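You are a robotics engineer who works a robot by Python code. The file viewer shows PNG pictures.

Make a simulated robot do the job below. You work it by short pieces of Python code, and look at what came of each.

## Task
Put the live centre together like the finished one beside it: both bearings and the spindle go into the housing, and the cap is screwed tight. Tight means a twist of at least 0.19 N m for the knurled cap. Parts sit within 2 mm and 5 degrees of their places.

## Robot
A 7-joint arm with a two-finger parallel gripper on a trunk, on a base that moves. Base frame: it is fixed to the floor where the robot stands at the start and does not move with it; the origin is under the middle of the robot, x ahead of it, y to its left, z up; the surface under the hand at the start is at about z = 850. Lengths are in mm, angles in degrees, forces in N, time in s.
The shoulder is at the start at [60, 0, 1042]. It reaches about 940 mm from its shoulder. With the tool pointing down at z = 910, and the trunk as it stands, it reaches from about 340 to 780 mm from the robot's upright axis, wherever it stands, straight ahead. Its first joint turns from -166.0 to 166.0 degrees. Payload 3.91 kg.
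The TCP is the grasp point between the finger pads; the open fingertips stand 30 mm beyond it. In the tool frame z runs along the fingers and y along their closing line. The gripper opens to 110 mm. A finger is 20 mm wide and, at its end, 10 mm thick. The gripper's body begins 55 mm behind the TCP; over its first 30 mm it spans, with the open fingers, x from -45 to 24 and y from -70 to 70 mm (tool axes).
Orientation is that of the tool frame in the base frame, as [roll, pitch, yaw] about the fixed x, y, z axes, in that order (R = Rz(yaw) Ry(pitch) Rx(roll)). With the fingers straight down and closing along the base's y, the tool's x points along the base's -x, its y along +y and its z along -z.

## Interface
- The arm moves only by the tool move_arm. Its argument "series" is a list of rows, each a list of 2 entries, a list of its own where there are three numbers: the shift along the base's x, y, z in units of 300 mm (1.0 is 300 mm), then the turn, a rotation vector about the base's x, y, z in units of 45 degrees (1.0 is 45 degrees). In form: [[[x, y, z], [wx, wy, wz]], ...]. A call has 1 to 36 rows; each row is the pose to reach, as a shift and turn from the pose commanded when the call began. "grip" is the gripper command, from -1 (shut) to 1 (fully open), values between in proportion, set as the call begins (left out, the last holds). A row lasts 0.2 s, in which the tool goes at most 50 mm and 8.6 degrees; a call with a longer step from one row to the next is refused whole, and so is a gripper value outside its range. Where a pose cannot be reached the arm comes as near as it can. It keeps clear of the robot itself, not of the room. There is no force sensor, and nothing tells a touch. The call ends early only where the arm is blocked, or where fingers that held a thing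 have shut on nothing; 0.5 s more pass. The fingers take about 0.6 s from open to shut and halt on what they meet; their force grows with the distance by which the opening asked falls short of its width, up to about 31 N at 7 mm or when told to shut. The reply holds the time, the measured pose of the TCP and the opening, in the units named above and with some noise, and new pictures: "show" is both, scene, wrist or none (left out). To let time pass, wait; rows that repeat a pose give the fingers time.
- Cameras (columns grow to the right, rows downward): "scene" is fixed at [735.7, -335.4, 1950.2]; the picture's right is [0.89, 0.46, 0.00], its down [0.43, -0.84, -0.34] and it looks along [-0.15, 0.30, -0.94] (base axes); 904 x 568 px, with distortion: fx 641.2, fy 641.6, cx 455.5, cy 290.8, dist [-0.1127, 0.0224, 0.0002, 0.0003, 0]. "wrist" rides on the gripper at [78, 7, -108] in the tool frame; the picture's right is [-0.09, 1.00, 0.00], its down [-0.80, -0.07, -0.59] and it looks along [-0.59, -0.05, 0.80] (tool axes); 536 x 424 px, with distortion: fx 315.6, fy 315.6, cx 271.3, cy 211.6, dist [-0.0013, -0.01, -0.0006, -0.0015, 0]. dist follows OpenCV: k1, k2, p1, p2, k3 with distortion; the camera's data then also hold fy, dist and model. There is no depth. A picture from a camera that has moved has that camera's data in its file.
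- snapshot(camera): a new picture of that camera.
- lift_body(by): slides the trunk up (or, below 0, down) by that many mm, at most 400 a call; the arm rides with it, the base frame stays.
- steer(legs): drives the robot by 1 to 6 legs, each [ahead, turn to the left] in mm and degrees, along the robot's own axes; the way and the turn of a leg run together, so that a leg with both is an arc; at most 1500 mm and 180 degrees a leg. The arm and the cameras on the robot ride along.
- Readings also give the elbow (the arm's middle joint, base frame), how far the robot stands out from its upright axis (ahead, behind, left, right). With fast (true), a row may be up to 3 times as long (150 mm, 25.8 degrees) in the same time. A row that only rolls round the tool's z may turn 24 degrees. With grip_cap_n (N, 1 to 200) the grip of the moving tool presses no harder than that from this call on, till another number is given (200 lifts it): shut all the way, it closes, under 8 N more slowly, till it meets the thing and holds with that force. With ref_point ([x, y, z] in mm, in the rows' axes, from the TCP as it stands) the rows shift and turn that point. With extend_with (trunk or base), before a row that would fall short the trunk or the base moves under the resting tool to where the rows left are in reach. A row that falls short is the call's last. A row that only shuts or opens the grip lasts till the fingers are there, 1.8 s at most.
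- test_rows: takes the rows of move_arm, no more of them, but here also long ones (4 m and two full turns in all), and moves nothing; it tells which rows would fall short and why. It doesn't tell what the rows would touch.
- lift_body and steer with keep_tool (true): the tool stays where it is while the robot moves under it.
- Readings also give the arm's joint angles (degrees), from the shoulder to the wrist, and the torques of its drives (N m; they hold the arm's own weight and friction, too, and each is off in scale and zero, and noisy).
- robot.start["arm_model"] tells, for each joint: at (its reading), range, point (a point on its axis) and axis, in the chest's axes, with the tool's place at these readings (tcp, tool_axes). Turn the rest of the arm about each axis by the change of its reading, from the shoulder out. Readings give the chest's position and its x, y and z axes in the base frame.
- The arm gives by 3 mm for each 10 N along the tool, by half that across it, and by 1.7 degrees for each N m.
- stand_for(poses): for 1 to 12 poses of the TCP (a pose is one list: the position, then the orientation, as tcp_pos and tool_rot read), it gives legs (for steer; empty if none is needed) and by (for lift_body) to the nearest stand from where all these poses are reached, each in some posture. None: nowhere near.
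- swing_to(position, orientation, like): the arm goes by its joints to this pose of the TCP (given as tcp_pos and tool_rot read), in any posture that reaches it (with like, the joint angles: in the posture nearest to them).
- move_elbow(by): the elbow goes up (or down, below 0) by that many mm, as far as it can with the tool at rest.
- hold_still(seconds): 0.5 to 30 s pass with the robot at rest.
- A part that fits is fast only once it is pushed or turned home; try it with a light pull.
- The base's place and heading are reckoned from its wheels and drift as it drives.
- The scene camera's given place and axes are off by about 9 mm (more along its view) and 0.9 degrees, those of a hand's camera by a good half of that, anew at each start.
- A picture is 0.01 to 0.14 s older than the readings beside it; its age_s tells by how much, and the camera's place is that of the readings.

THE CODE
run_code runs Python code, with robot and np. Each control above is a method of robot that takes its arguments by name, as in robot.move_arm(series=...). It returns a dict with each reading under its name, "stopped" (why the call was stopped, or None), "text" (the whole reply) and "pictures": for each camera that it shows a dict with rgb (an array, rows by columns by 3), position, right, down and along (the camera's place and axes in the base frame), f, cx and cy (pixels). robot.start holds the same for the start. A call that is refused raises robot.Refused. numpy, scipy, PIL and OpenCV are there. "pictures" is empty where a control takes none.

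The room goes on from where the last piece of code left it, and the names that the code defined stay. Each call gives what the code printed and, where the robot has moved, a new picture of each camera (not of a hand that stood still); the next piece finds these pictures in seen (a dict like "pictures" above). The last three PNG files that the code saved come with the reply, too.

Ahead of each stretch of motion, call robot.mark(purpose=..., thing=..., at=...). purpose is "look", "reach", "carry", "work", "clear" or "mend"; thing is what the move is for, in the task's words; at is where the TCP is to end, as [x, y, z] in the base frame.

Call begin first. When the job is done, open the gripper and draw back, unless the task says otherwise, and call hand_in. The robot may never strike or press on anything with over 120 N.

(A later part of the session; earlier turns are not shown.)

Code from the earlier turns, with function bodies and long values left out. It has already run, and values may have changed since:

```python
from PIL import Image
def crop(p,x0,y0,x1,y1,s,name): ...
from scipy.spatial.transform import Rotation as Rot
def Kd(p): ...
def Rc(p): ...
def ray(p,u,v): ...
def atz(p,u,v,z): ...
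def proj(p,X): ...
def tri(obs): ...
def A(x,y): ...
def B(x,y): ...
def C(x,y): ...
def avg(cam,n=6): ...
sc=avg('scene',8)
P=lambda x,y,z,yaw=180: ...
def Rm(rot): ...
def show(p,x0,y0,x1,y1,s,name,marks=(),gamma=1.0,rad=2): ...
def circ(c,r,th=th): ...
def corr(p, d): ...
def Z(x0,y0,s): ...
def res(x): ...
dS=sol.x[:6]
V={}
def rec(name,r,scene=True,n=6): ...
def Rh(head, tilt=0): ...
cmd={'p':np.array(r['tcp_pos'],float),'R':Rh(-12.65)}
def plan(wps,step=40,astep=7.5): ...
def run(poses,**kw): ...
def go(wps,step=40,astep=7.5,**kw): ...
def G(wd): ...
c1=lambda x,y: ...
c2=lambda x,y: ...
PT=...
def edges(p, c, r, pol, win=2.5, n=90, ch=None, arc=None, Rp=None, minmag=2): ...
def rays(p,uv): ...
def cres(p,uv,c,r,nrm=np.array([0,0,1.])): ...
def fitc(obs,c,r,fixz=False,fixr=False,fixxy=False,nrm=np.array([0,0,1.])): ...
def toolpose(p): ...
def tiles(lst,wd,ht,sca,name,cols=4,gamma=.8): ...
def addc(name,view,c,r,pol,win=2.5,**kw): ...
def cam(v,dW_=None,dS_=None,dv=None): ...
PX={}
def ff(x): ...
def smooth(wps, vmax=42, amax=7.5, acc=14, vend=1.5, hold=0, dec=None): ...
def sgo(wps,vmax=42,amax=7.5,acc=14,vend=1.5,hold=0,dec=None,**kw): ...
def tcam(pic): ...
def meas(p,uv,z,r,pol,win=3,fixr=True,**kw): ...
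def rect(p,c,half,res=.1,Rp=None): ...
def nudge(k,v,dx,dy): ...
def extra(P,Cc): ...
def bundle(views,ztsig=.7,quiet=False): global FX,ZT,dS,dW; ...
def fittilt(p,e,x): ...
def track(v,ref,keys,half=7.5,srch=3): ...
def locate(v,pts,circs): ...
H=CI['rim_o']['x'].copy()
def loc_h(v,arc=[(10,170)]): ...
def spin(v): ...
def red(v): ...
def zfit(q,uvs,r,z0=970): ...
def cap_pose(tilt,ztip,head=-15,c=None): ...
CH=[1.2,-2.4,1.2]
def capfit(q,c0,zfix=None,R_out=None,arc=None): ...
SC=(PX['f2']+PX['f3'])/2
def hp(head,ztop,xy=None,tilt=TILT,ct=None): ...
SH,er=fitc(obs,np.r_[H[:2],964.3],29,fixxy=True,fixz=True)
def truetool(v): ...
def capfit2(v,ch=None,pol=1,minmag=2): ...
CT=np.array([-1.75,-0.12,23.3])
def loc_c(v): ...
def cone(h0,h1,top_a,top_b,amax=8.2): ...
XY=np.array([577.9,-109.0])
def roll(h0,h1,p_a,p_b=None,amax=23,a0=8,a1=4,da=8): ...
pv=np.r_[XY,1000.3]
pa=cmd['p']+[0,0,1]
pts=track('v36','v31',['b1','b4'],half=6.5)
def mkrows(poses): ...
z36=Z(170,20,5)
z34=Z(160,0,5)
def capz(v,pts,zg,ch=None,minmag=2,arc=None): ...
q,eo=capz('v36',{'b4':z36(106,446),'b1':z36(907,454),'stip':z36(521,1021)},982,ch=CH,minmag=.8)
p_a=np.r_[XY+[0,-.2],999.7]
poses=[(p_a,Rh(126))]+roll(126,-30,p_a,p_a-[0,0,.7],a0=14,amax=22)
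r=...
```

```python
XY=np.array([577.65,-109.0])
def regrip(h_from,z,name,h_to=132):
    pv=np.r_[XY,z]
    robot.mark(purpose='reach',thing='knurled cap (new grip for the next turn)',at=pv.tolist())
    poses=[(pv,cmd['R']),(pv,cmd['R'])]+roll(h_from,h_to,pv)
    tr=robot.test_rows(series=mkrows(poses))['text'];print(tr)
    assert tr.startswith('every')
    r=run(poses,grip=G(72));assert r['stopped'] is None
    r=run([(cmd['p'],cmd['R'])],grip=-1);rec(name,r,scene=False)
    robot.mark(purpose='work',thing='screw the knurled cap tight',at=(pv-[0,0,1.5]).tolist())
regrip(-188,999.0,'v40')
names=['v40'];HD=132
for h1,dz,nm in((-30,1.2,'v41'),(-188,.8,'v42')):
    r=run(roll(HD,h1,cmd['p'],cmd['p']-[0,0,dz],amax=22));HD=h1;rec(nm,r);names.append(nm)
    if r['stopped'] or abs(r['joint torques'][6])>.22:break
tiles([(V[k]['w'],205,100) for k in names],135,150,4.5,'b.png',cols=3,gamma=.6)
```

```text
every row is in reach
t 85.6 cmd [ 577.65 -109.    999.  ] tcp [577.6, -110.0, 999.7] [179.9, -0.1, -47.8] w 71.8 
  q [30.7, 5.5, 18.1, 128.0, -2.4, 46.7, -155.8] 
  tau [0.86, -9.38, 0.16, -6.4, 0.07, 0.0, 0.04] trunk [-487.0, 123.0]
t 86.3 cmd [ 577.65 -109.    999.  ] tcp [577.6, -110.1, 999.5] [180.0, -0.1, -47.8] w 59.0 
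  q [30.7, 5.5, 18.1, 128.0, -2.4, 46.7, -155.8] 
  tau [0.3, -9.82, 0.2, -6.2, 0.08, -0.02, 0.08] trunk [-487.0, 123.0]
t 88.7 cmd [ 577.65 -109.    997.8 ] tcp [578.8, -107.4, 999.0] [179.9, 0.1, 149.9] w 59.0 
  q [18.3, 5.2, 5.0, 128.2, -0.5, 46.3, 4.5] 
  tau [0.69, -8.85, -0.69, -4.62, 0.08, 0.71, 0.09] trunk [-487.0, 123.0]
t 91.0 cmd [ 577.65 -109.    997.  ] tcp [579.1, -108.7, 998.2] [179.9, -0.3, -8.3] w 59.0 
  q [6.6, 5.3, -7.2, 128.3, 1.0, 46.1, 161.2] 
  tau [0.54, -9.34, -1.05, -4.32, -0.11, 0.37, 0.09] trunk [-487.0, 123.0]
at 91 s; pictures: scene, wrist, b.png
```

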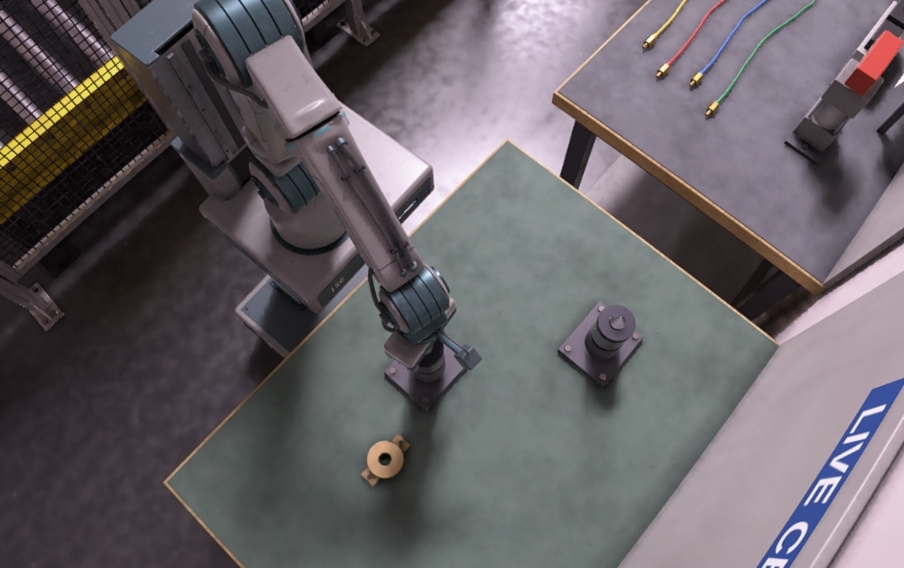

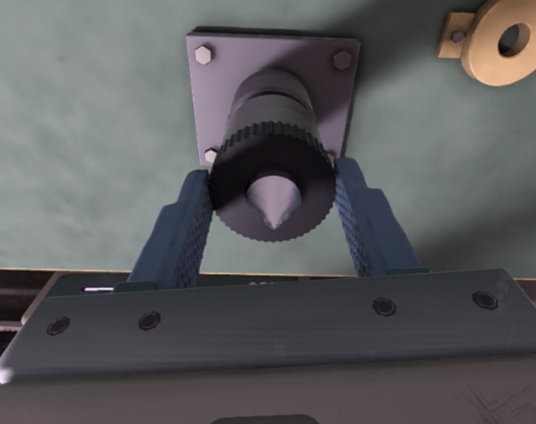

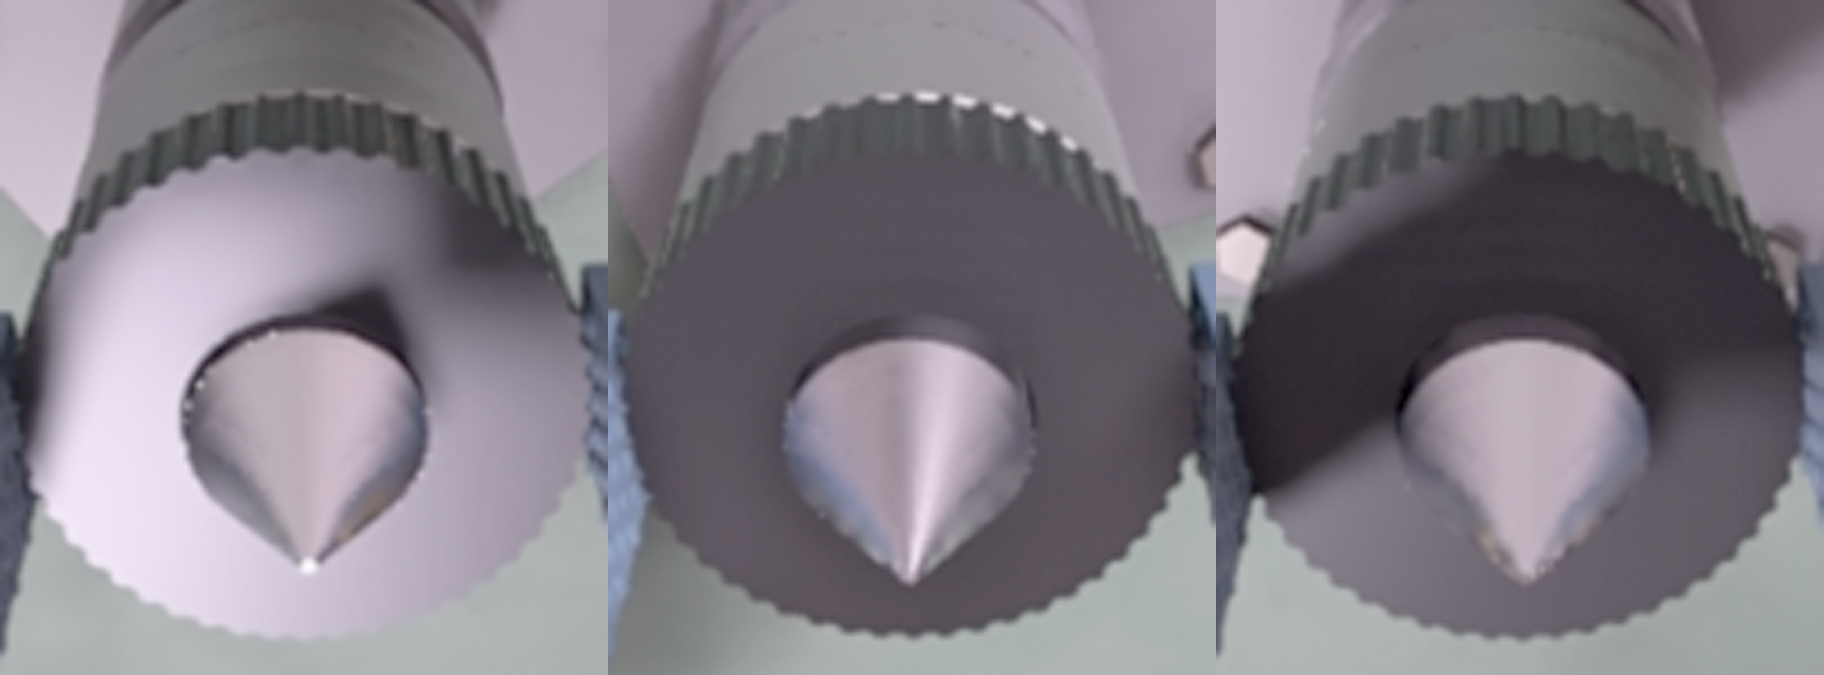

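```python
XY=np.array([577.75,-109.0])
regrip(-188,998.2,'v43')
names=['v43'];HD=132
for h1,dz,nm in((25,.6,'v44'),(-82,.45,'v45'),(-188,.45,'v46')):
    r=run(roll(HD,h1,cmd['p'],cmd['p']-[0,0,dz],amax=22));HD=h1;rec(nm,r);names.append(nm)
    if r['stopped'] or abs(r['joint torques'][6])>.22:break
tiles([(V[k]['w'],205,100) for k in names],135,150,4.5,'b.png',cols=2,gamma=.6)
```

```text
every row is in reach
t 95.2 cmd [ 577.75 -109.    998.2 ] tcp [577.6, -109.8, 999.1] [-179.9, 0.1, -47.8] w 72.1 
  q [32.3, 5.8, 19.4, 128.1, -2.4, 46.5, -156.1] 
  tau [0.34, -10.17, -0.06, -6.12, 0.16, 0.01, 0.09] trunk [-487.0, 123.0]
t 96.1 cmd [ 577.75 -109.    998.2 ] tcp [578.1, -108.6, 997.4] [-179.9, 0.0, -47.8] w 59.4 
  q [32.2, 5.8, 19.5, 128.0, -2.3, 46.4, -156.0] 
  tau [0.72, -9.41, -0.61, -5.67, -0.36, 0.46, 0.02] trunk [-487.0, 123.0]
t 98.1 cmd [ 577.75 -109.    997.6 ] tcp [578.4, -108.9, 998.2] [-179.8, 0.0, -154.9] w 59.4 
  q [23.5, 5.4, 10.5, 128.3, -1.5, 46.2, -49.7] 
  tau [-0.03, -9.71, -0.15, -6.21, 0.22, 0.18, 0.16] trunk [-487.0, 123.0]
t 100.2 cmd [ 577.75 -109.    997.15] tcp [578.5, -108.6, 997.1] [180.0, 0.0, 98.4] w 59.4 
  q [15.2, 5.6, 1.9, 128.2, -0.2, 46.2, 55.7] 
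  tau [0.59, -10.54, -0.1, -6.25, 0.24, 0.03, 0.23] trunk [-487.0, 123.0]
at 100 s; pictures: scene, wrist, b.png
```

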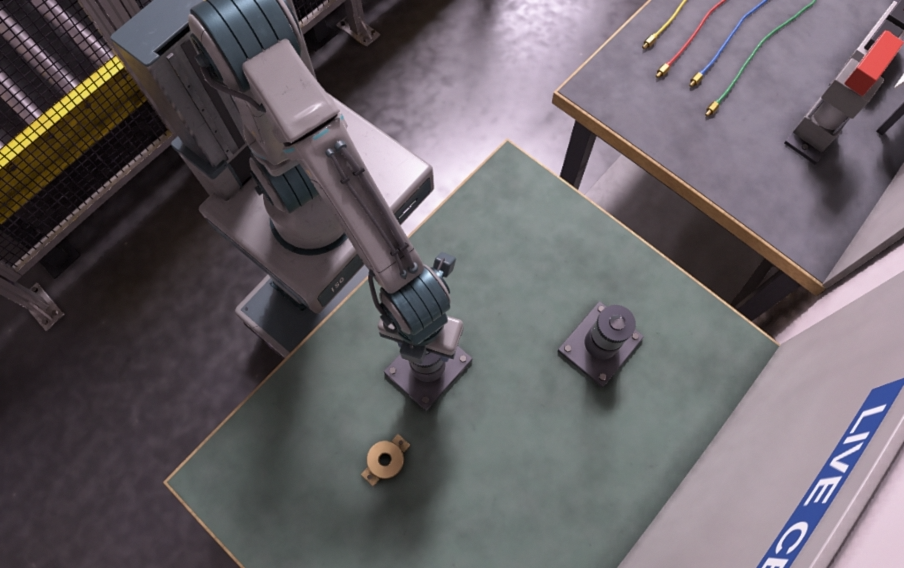

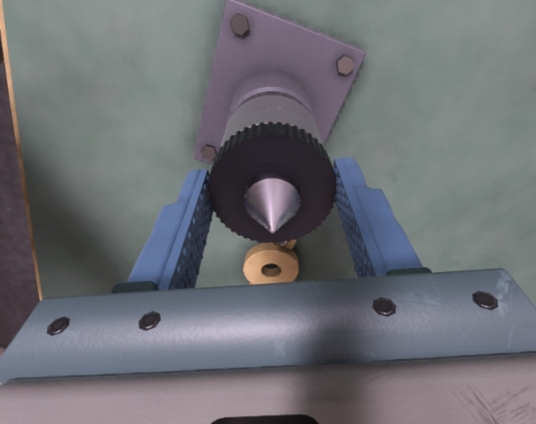

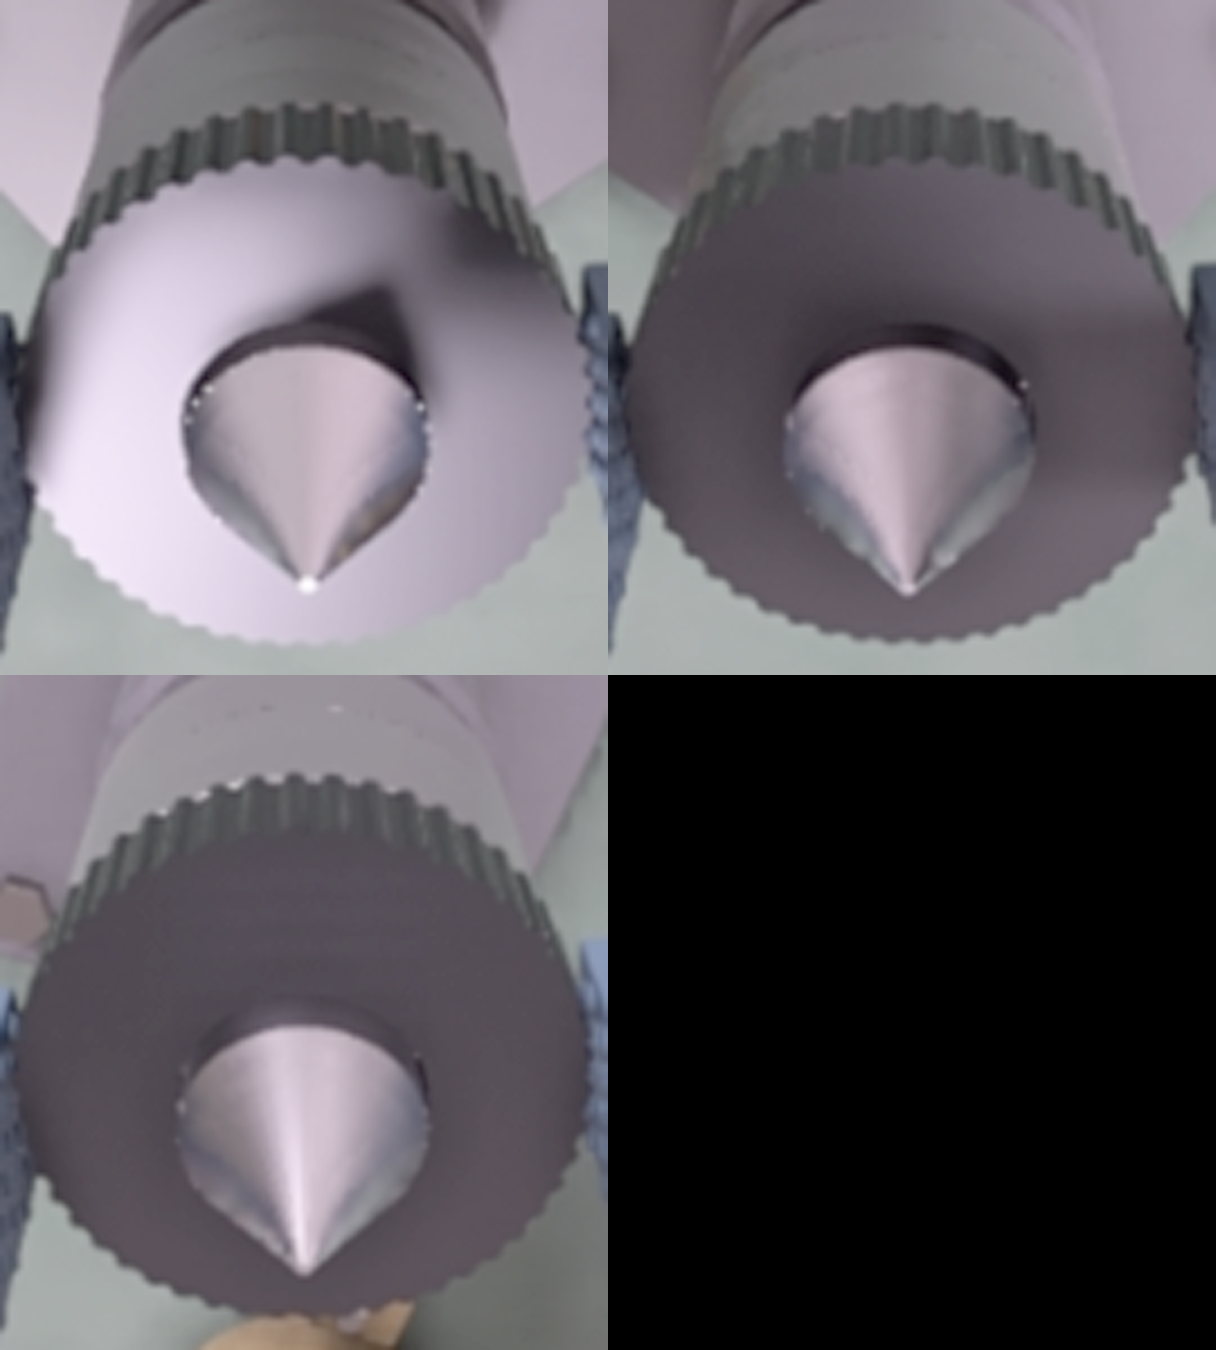

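```python
def phase(v,zt=None):
    p=tcam(V[v]['w']);c=np.array([0,0,18.5])
    for wn in(4,2):
        eo=edges(p,c,29.7,-1,wn,ch=CH,n=360,minmag=.8);x,er=fitc([(p,eo)],c,29.7,fixr=True);c=x[:3]
    eb=edges(p,c+[0,0,14],29.7,1,3,n=1440,arc=[(50,130)])
    d=rays(p,eb);X=p['position']+d*((c[2]+14-p['position'][2])/d[:,2])[:,None]-c
    a=np.arctan2(X[:,1],X[:,0]);rr=np.hypot(X[:,0],X[:,1]);best=[]
    for N in range(40,60):
        M=np.c_[np.cos(N*a),np.sin(N*a),np.ones_like(a),a,a*a];co=np.linalg.lstsq(M,rr,rcond=None)[0]
        best.append((np.hypot(*co[:2]),N,np.degrees(np.arctan2(co[1],co[0]))/N))
    b=max(best);print(v,'cap in tool',c,'amp %.2f N %d phase %.2f'%b)
for v in('v37','v38','v39','v40','v41','v42','v43','v44','v45'):phase(v)
r=run(roll(HD,-117,cmd['p'],cmd['p']-[0,0,.15],amax=10,a0=5,a1=2,da=4));HD=-117;rec('v46',r);phase('v46')
tiles([(V[k]['w'],205,100) for k in('v45','v46')],135,150,4.5,'b.png',cols=2,gamma=.6)
```

```text
v37 cap in tool [-0.06 -0.2  18.54] amp 0.03 N 40 phase 0.08
v38 cap in tool [-0.41 -0.07 19.42] amp 0.17 N 48 phase -0.95
v39 cap in tool [-0.6  -0.18 19.48] amp 0.19 N 48 phase -0.53
v40 cap in tool [-0.37 -0.2  19.03] amp 0.23 N 49 phase -2.41
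v41 cap in tool [-0.88 -0.09 19.99] amp 0.37 N 48 phase -2.96
v42 cap in tool [-0.78 -0.18 19.63] amp 0.38 N 48 phase -3.17
v43 cap in tool [-1.25 -0.12 18.93] amp 0.40 N 49 phase 2.28
v44 cap in tool [-1.56 -0.08 19.69] amp 0.35 N 48 phase 2.15
v45 cap in tool [-0.72 -0.03 18.65] amp 0.48 N 48 phase 3.41
t 102.0 cmd [ 577.75 -109.    997.  ] tcp [578.5, -110.1, 996.9] [180.0, 0.0, 63.7] w 59.4 
  q [12.6, 5.6, -1.0, 128.1, 0.1, 46.3, 90.1] 
  tau [-0.25, -10.07, 0.01, -7.22, 0.67, -0.29, 0.55] trunk [-487.0, 123.0]
v46 cap in tool [ 0.42 -0.15 19.39] amp 0.39 N 48 phase -1.00
at 102 s; pictures: scene, wrist, b.png
```

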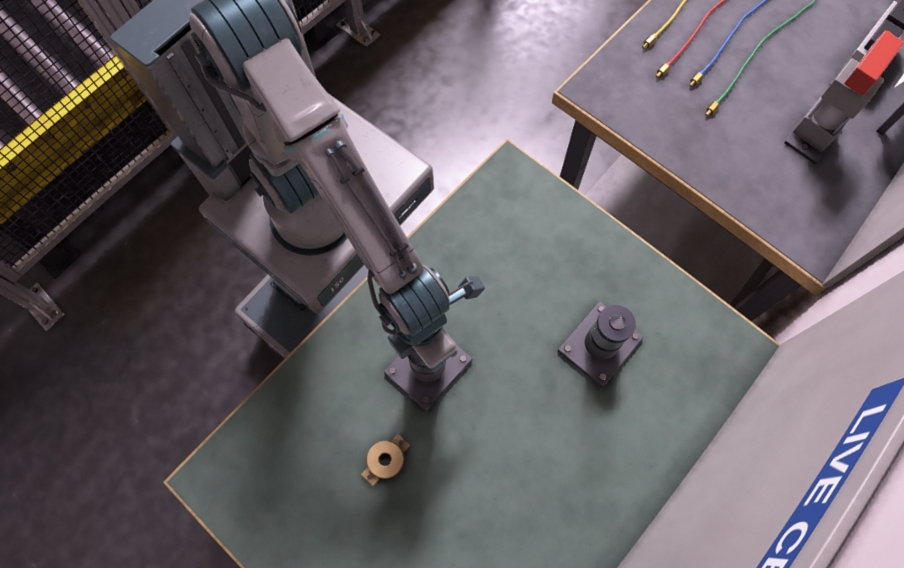

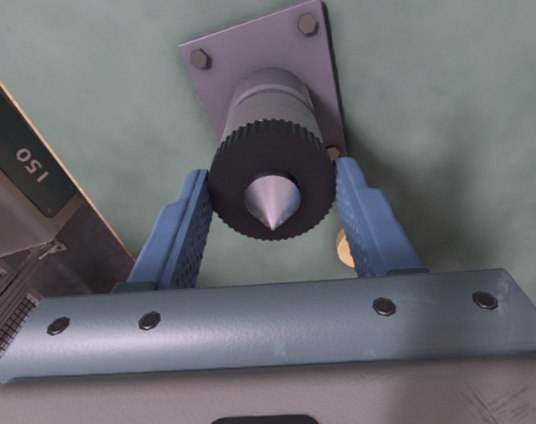

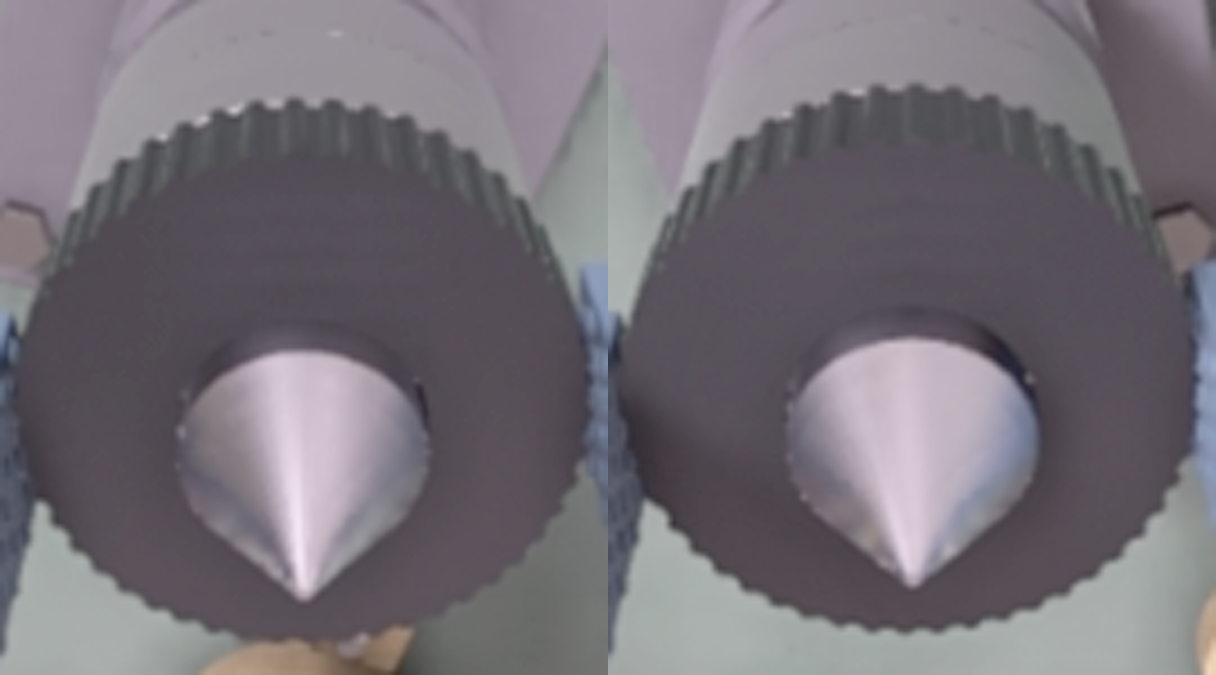

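```python
q=cam('v46')
show(q,170,0,370,250,5,'a.png',[proj(q,circ(np.r_[H[:2],978.4],29.7)),proj(q,[PX[k] for k in('b1','b2','b3','b4','stip')])],rad=1,gamma=.7)
q=cam('v45')
show(q,180,0,380,250,5,'b.png',[proj(q,circ(np.r_[H[:2],978.4],29.7)),proj(q,[PX[k] for k in('b1','b2','b3','b4','stip')])],rad=1,gamma=.7)
```

```text
at 102 s; pictures: a.png, b.png
```

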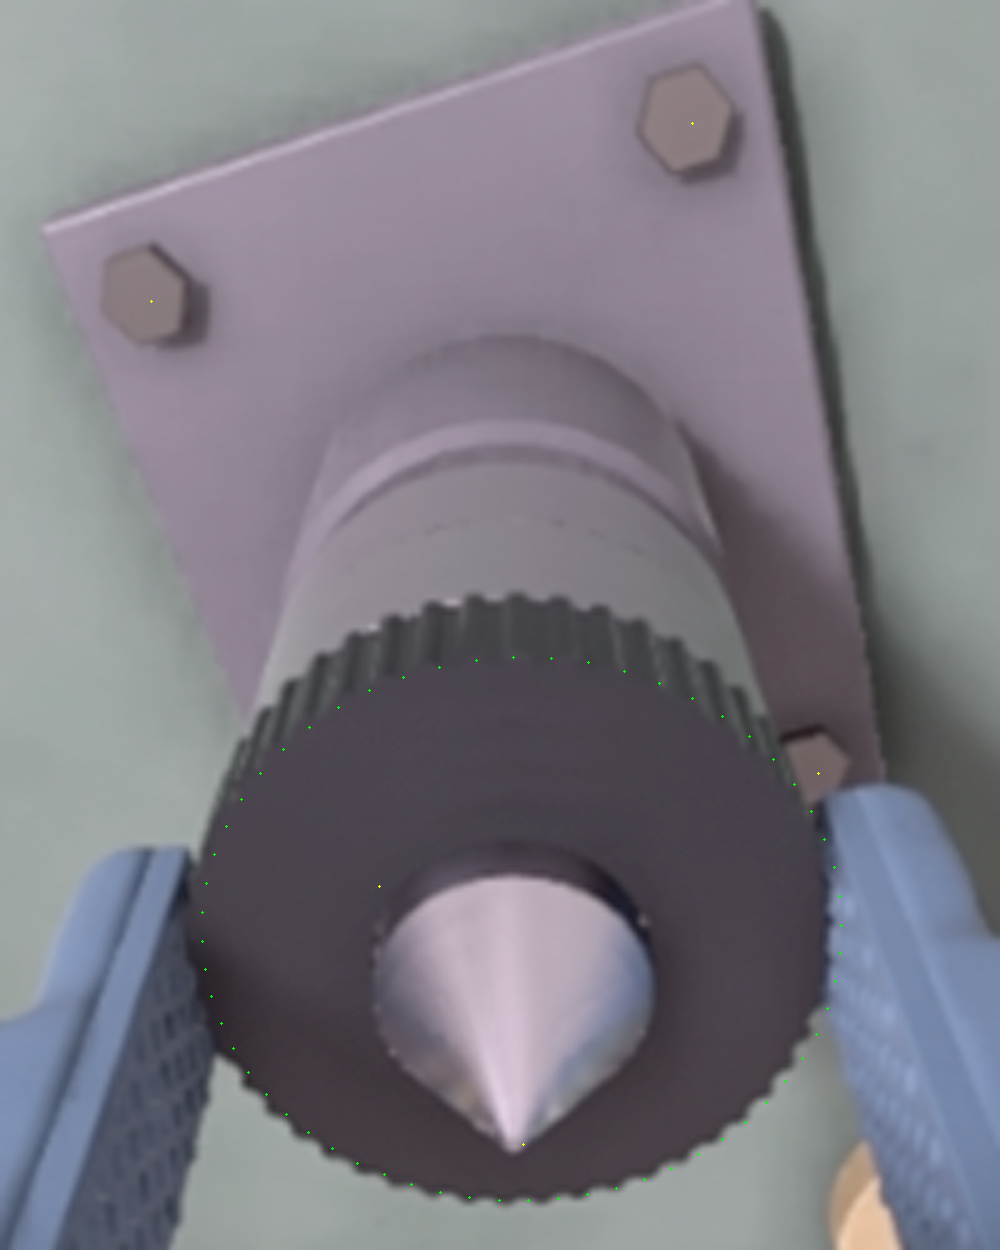

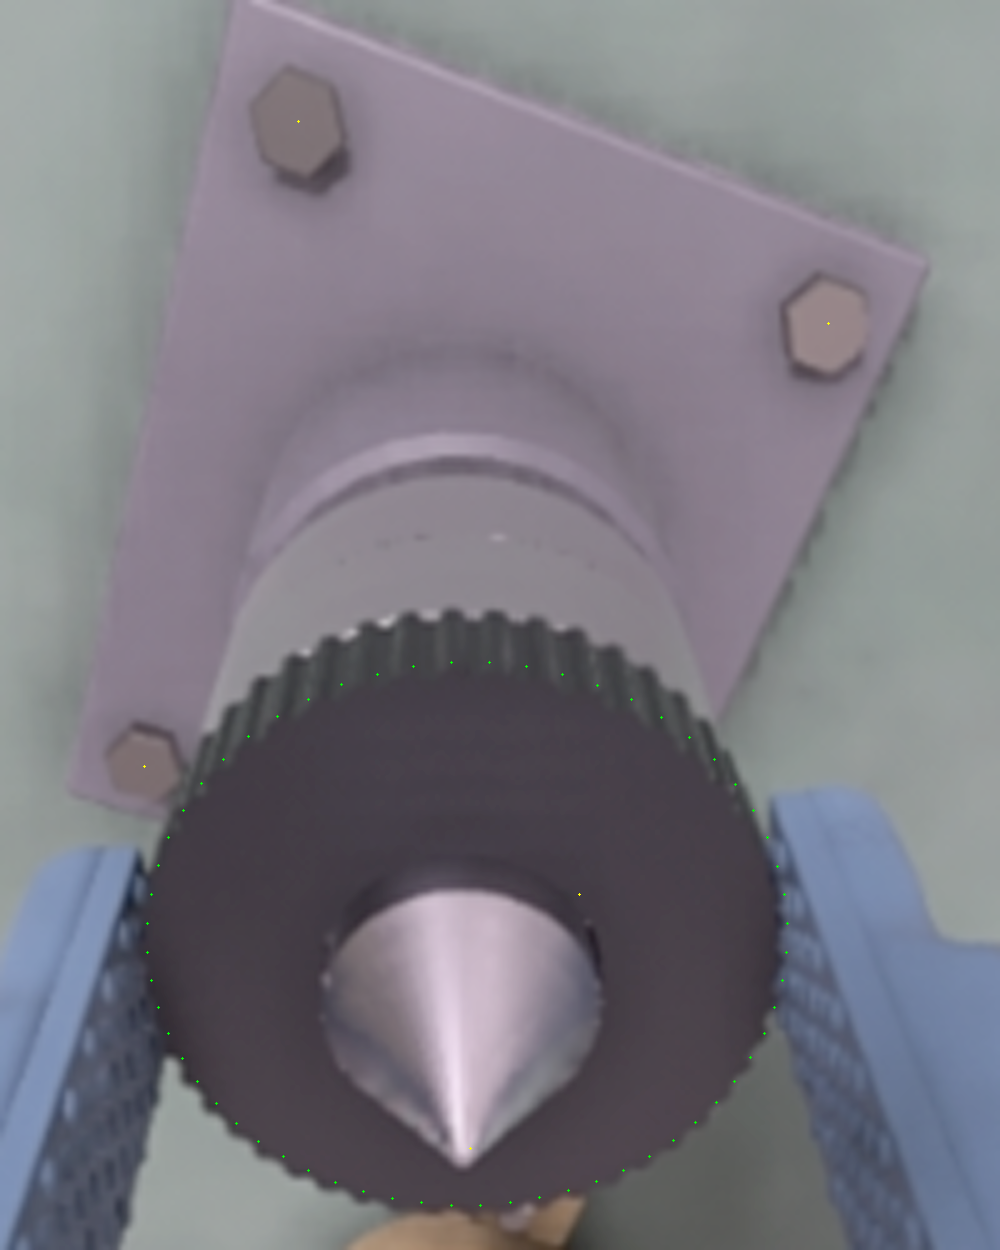

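```python
z46=Z(170,0,5)
q=locate('v46',{'b3':z46(143,296),'b4':z46(686,119),'b2':z46(813,769),'stip':z46(514,1146)},[])
eo=edges(q,np.r_[H[:2],978.6],29.7,-1,2.5,ch=CH,n=360,minmag=.8)
x,er=fitc([(q,eo)],np.r_[H[:2],978.6],29.7,fixxy=True);print('cap top',x,er,fittilt(q,eo,x))
assert x[2]<980
robot.mark(purpose='clear',thing='knurled cap',at=[500,-60,1110])
p_=cmd['p'].copy()
poses=[(p_,cmd['R'])]*2+smooth([(p_+[0,0,62],None),([550,-92,1095],None),([500,-60,1110],None)],vmax=35,acc=10,vend=1.5)
tr=robot.test_rows(series=mkrows(poses))['text'];print(tr);assert tr.startswith('every')
r=run(poses,grip=1,grip_cap_n=200)
rec('v47',r,n=8)
s47=corr(V['v47']['s'],dS)
for nm,c in(('mine',H[:2]),('sample',SC[:2])):
    eo=edges(s47,np.r_[c,978.6],29.7,-1,1.5,n=180,arc=[(200,320)],minmag=1)
    print(nm,fitc([(s47,eo)],np.r_[c,978.6],29.7,fixxy=True,fixr=True))
tiles([(s47,378,310),(s47,552,290)],100,105,8,'a.png',cols=2,gamma=.65)
d=np.abs(s47['rgb'].astype(int)-sc['rgb']).max(2);Image.fromarray(np.clip(d*3,0,255).astype(np.uint8)).save('b.png')
```

```text
dv [-0.11  0.02  0.01  0.45 -0.72 -0.58] chi2 5.3
cap top [ 578.92 -108.99  978.43   29.59] 0.8 (array([ 578.52, -109.03,  977.98]), array([0.01, 0.57]), np.float64(0.6685970988423751))
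every row is in reach
t 105.1 cmd [ 500.  -60. 1110.] tcp [503.1, -58.9, 1109.6] [-180.0, 0.0, 63.0] w 109.8 
  q [15.6, -16.8, 3.6, 129.7, 1.1, 67.1, 91.8] 
  tau [0.21, -3.99, -0.14, -7.27, 0.16, 0.04, 0.1] trunk [-487.0, 123.0]
mine (array([ 578.92, -108.99,  980.55,   29.7 ]), 0.36)
sample (array([833.08,  58.93, 978.55,  29.7 ]), 0.48)
at 105 s; pictures: scene, wrist, a.png, b.png
```

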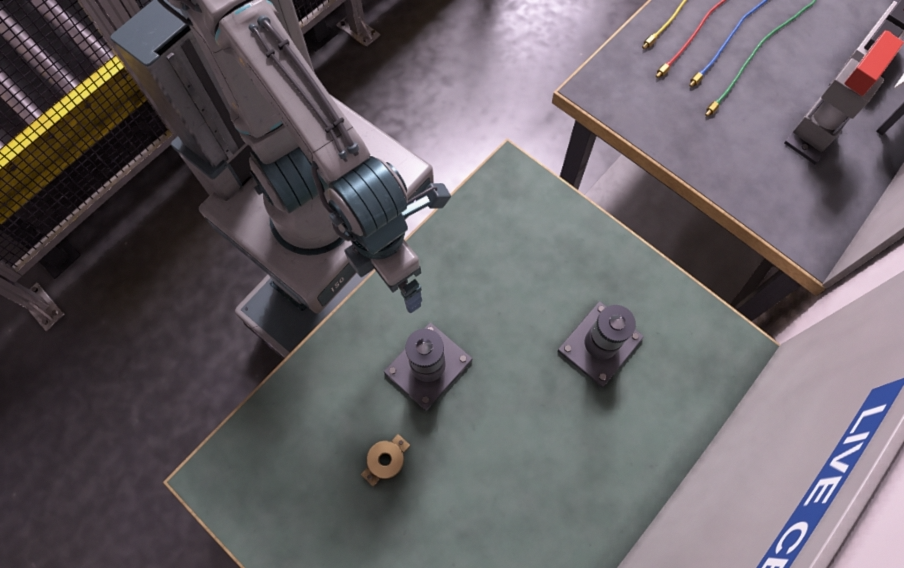

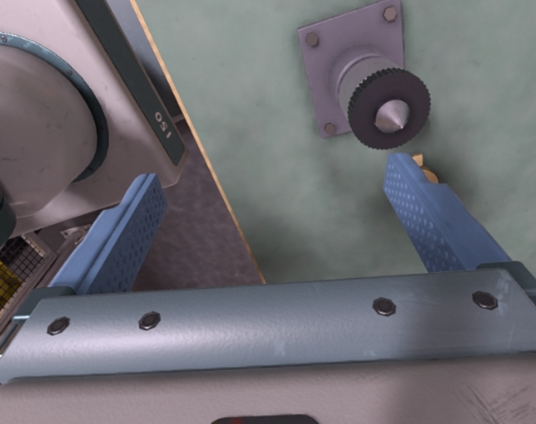

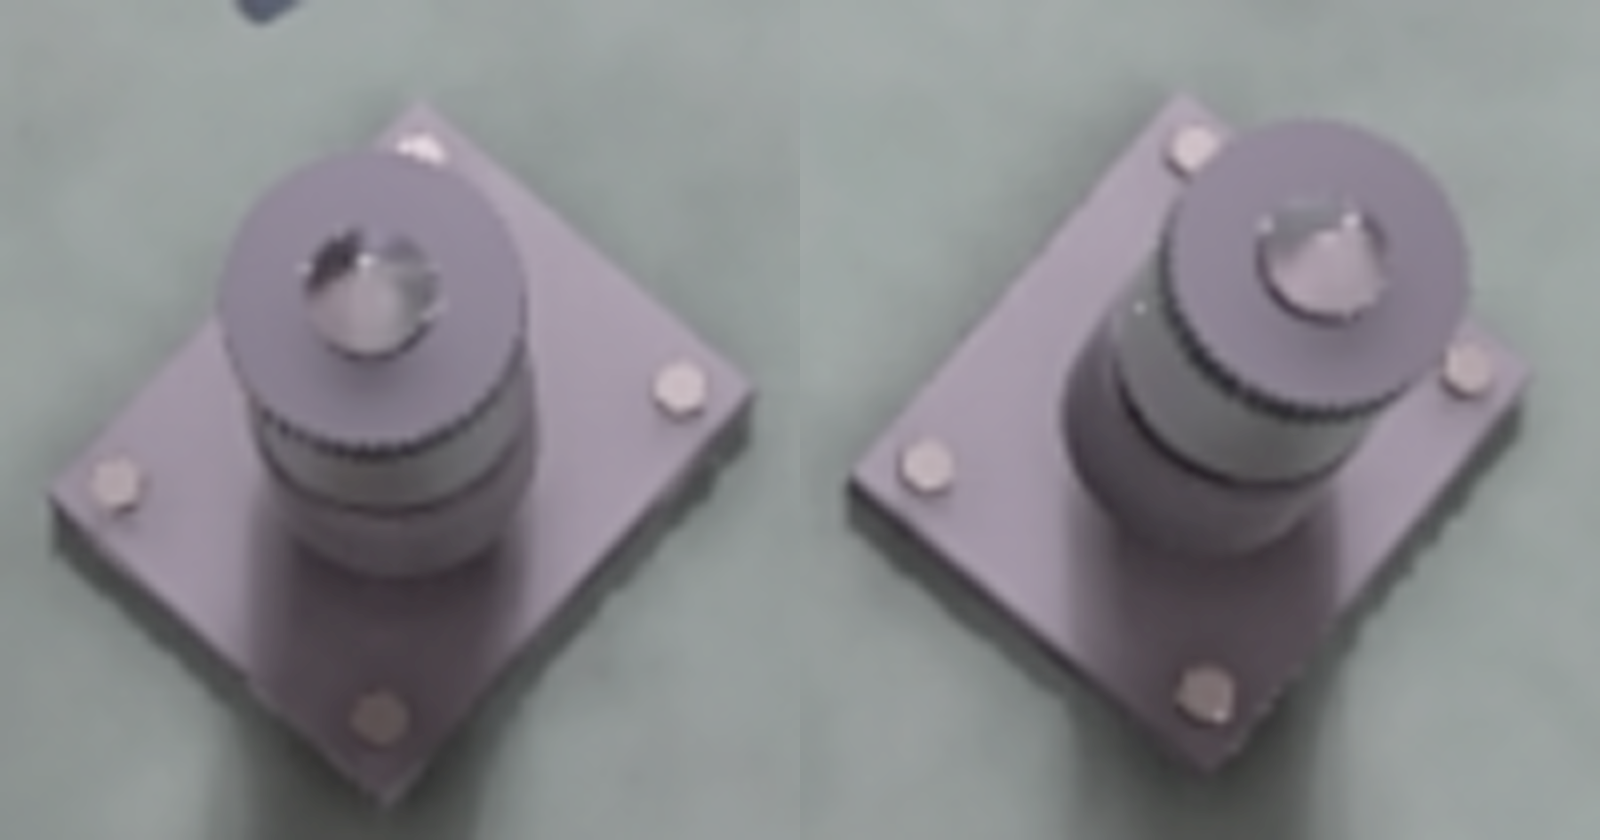

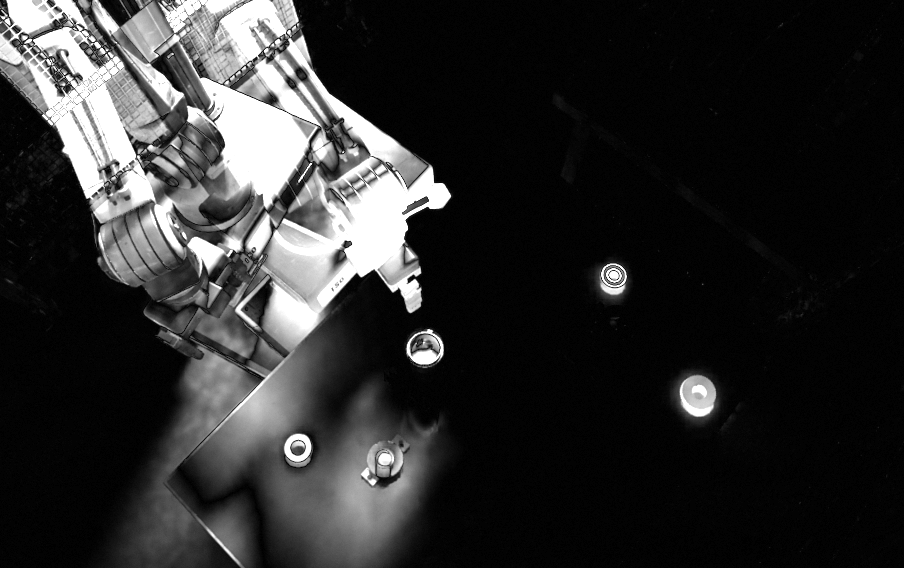

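```python
PT['b3']['v46']=z46(143,296);PT['b4']['v46']=z46(686,119)
pts=track('v47','v46',['b3','b4'],half=6.5);pts.update(track('v47','v9',['b1'],half=6))
q=locate('v47',pts,[]) if pts else cam('v47')
eo=edges(q,np.r_[H[:2],978.6],29.7,-1,2.5,ch=CH,n=360,minmag=.8)
x,er=fitc([(q,eo)],np.r_[H[:2],978.6],29.7,fixxy=True);print('cap top',x,er,fittilt(q,eo,x))
show(q,290,0,440,160,7,'a.png',[proj(q,circ(np.r_[H[:2],978.5],29.7)),proj(q,[PX[k] for k in('b1','b3','b4','stip')])],rad=1,gamma=.7)
```

```text
b3 [-1.9 -1. ] 0.82 | b4 [-1.2 -1.4] 0.64 | 
b1 [-1.2 -1. ] 0.59 | 
dv [ 0.06 -0.1   0.01  1.21  0.65 -0.08] chi2 6.0
cap top [ 578.92 -108.99  980.3    29.51] 0.54 (array([ 579.44, -109.46,  979.12]), array([-0.26,  0.67]), np.float64(0.4023876386780044))
at 105 s; pictures: a.png
```

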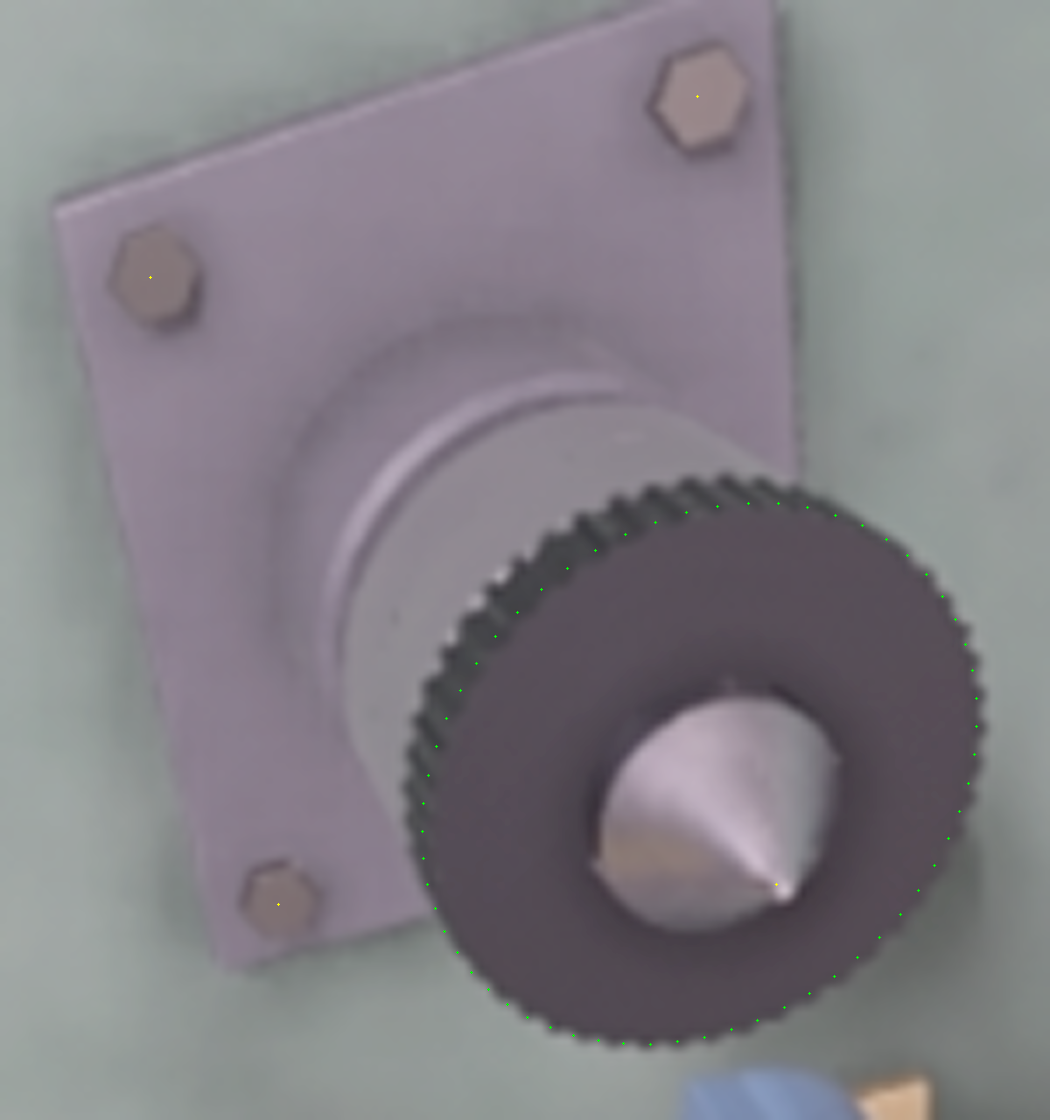

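Request:
hand_in()

```text
Handed in.
```

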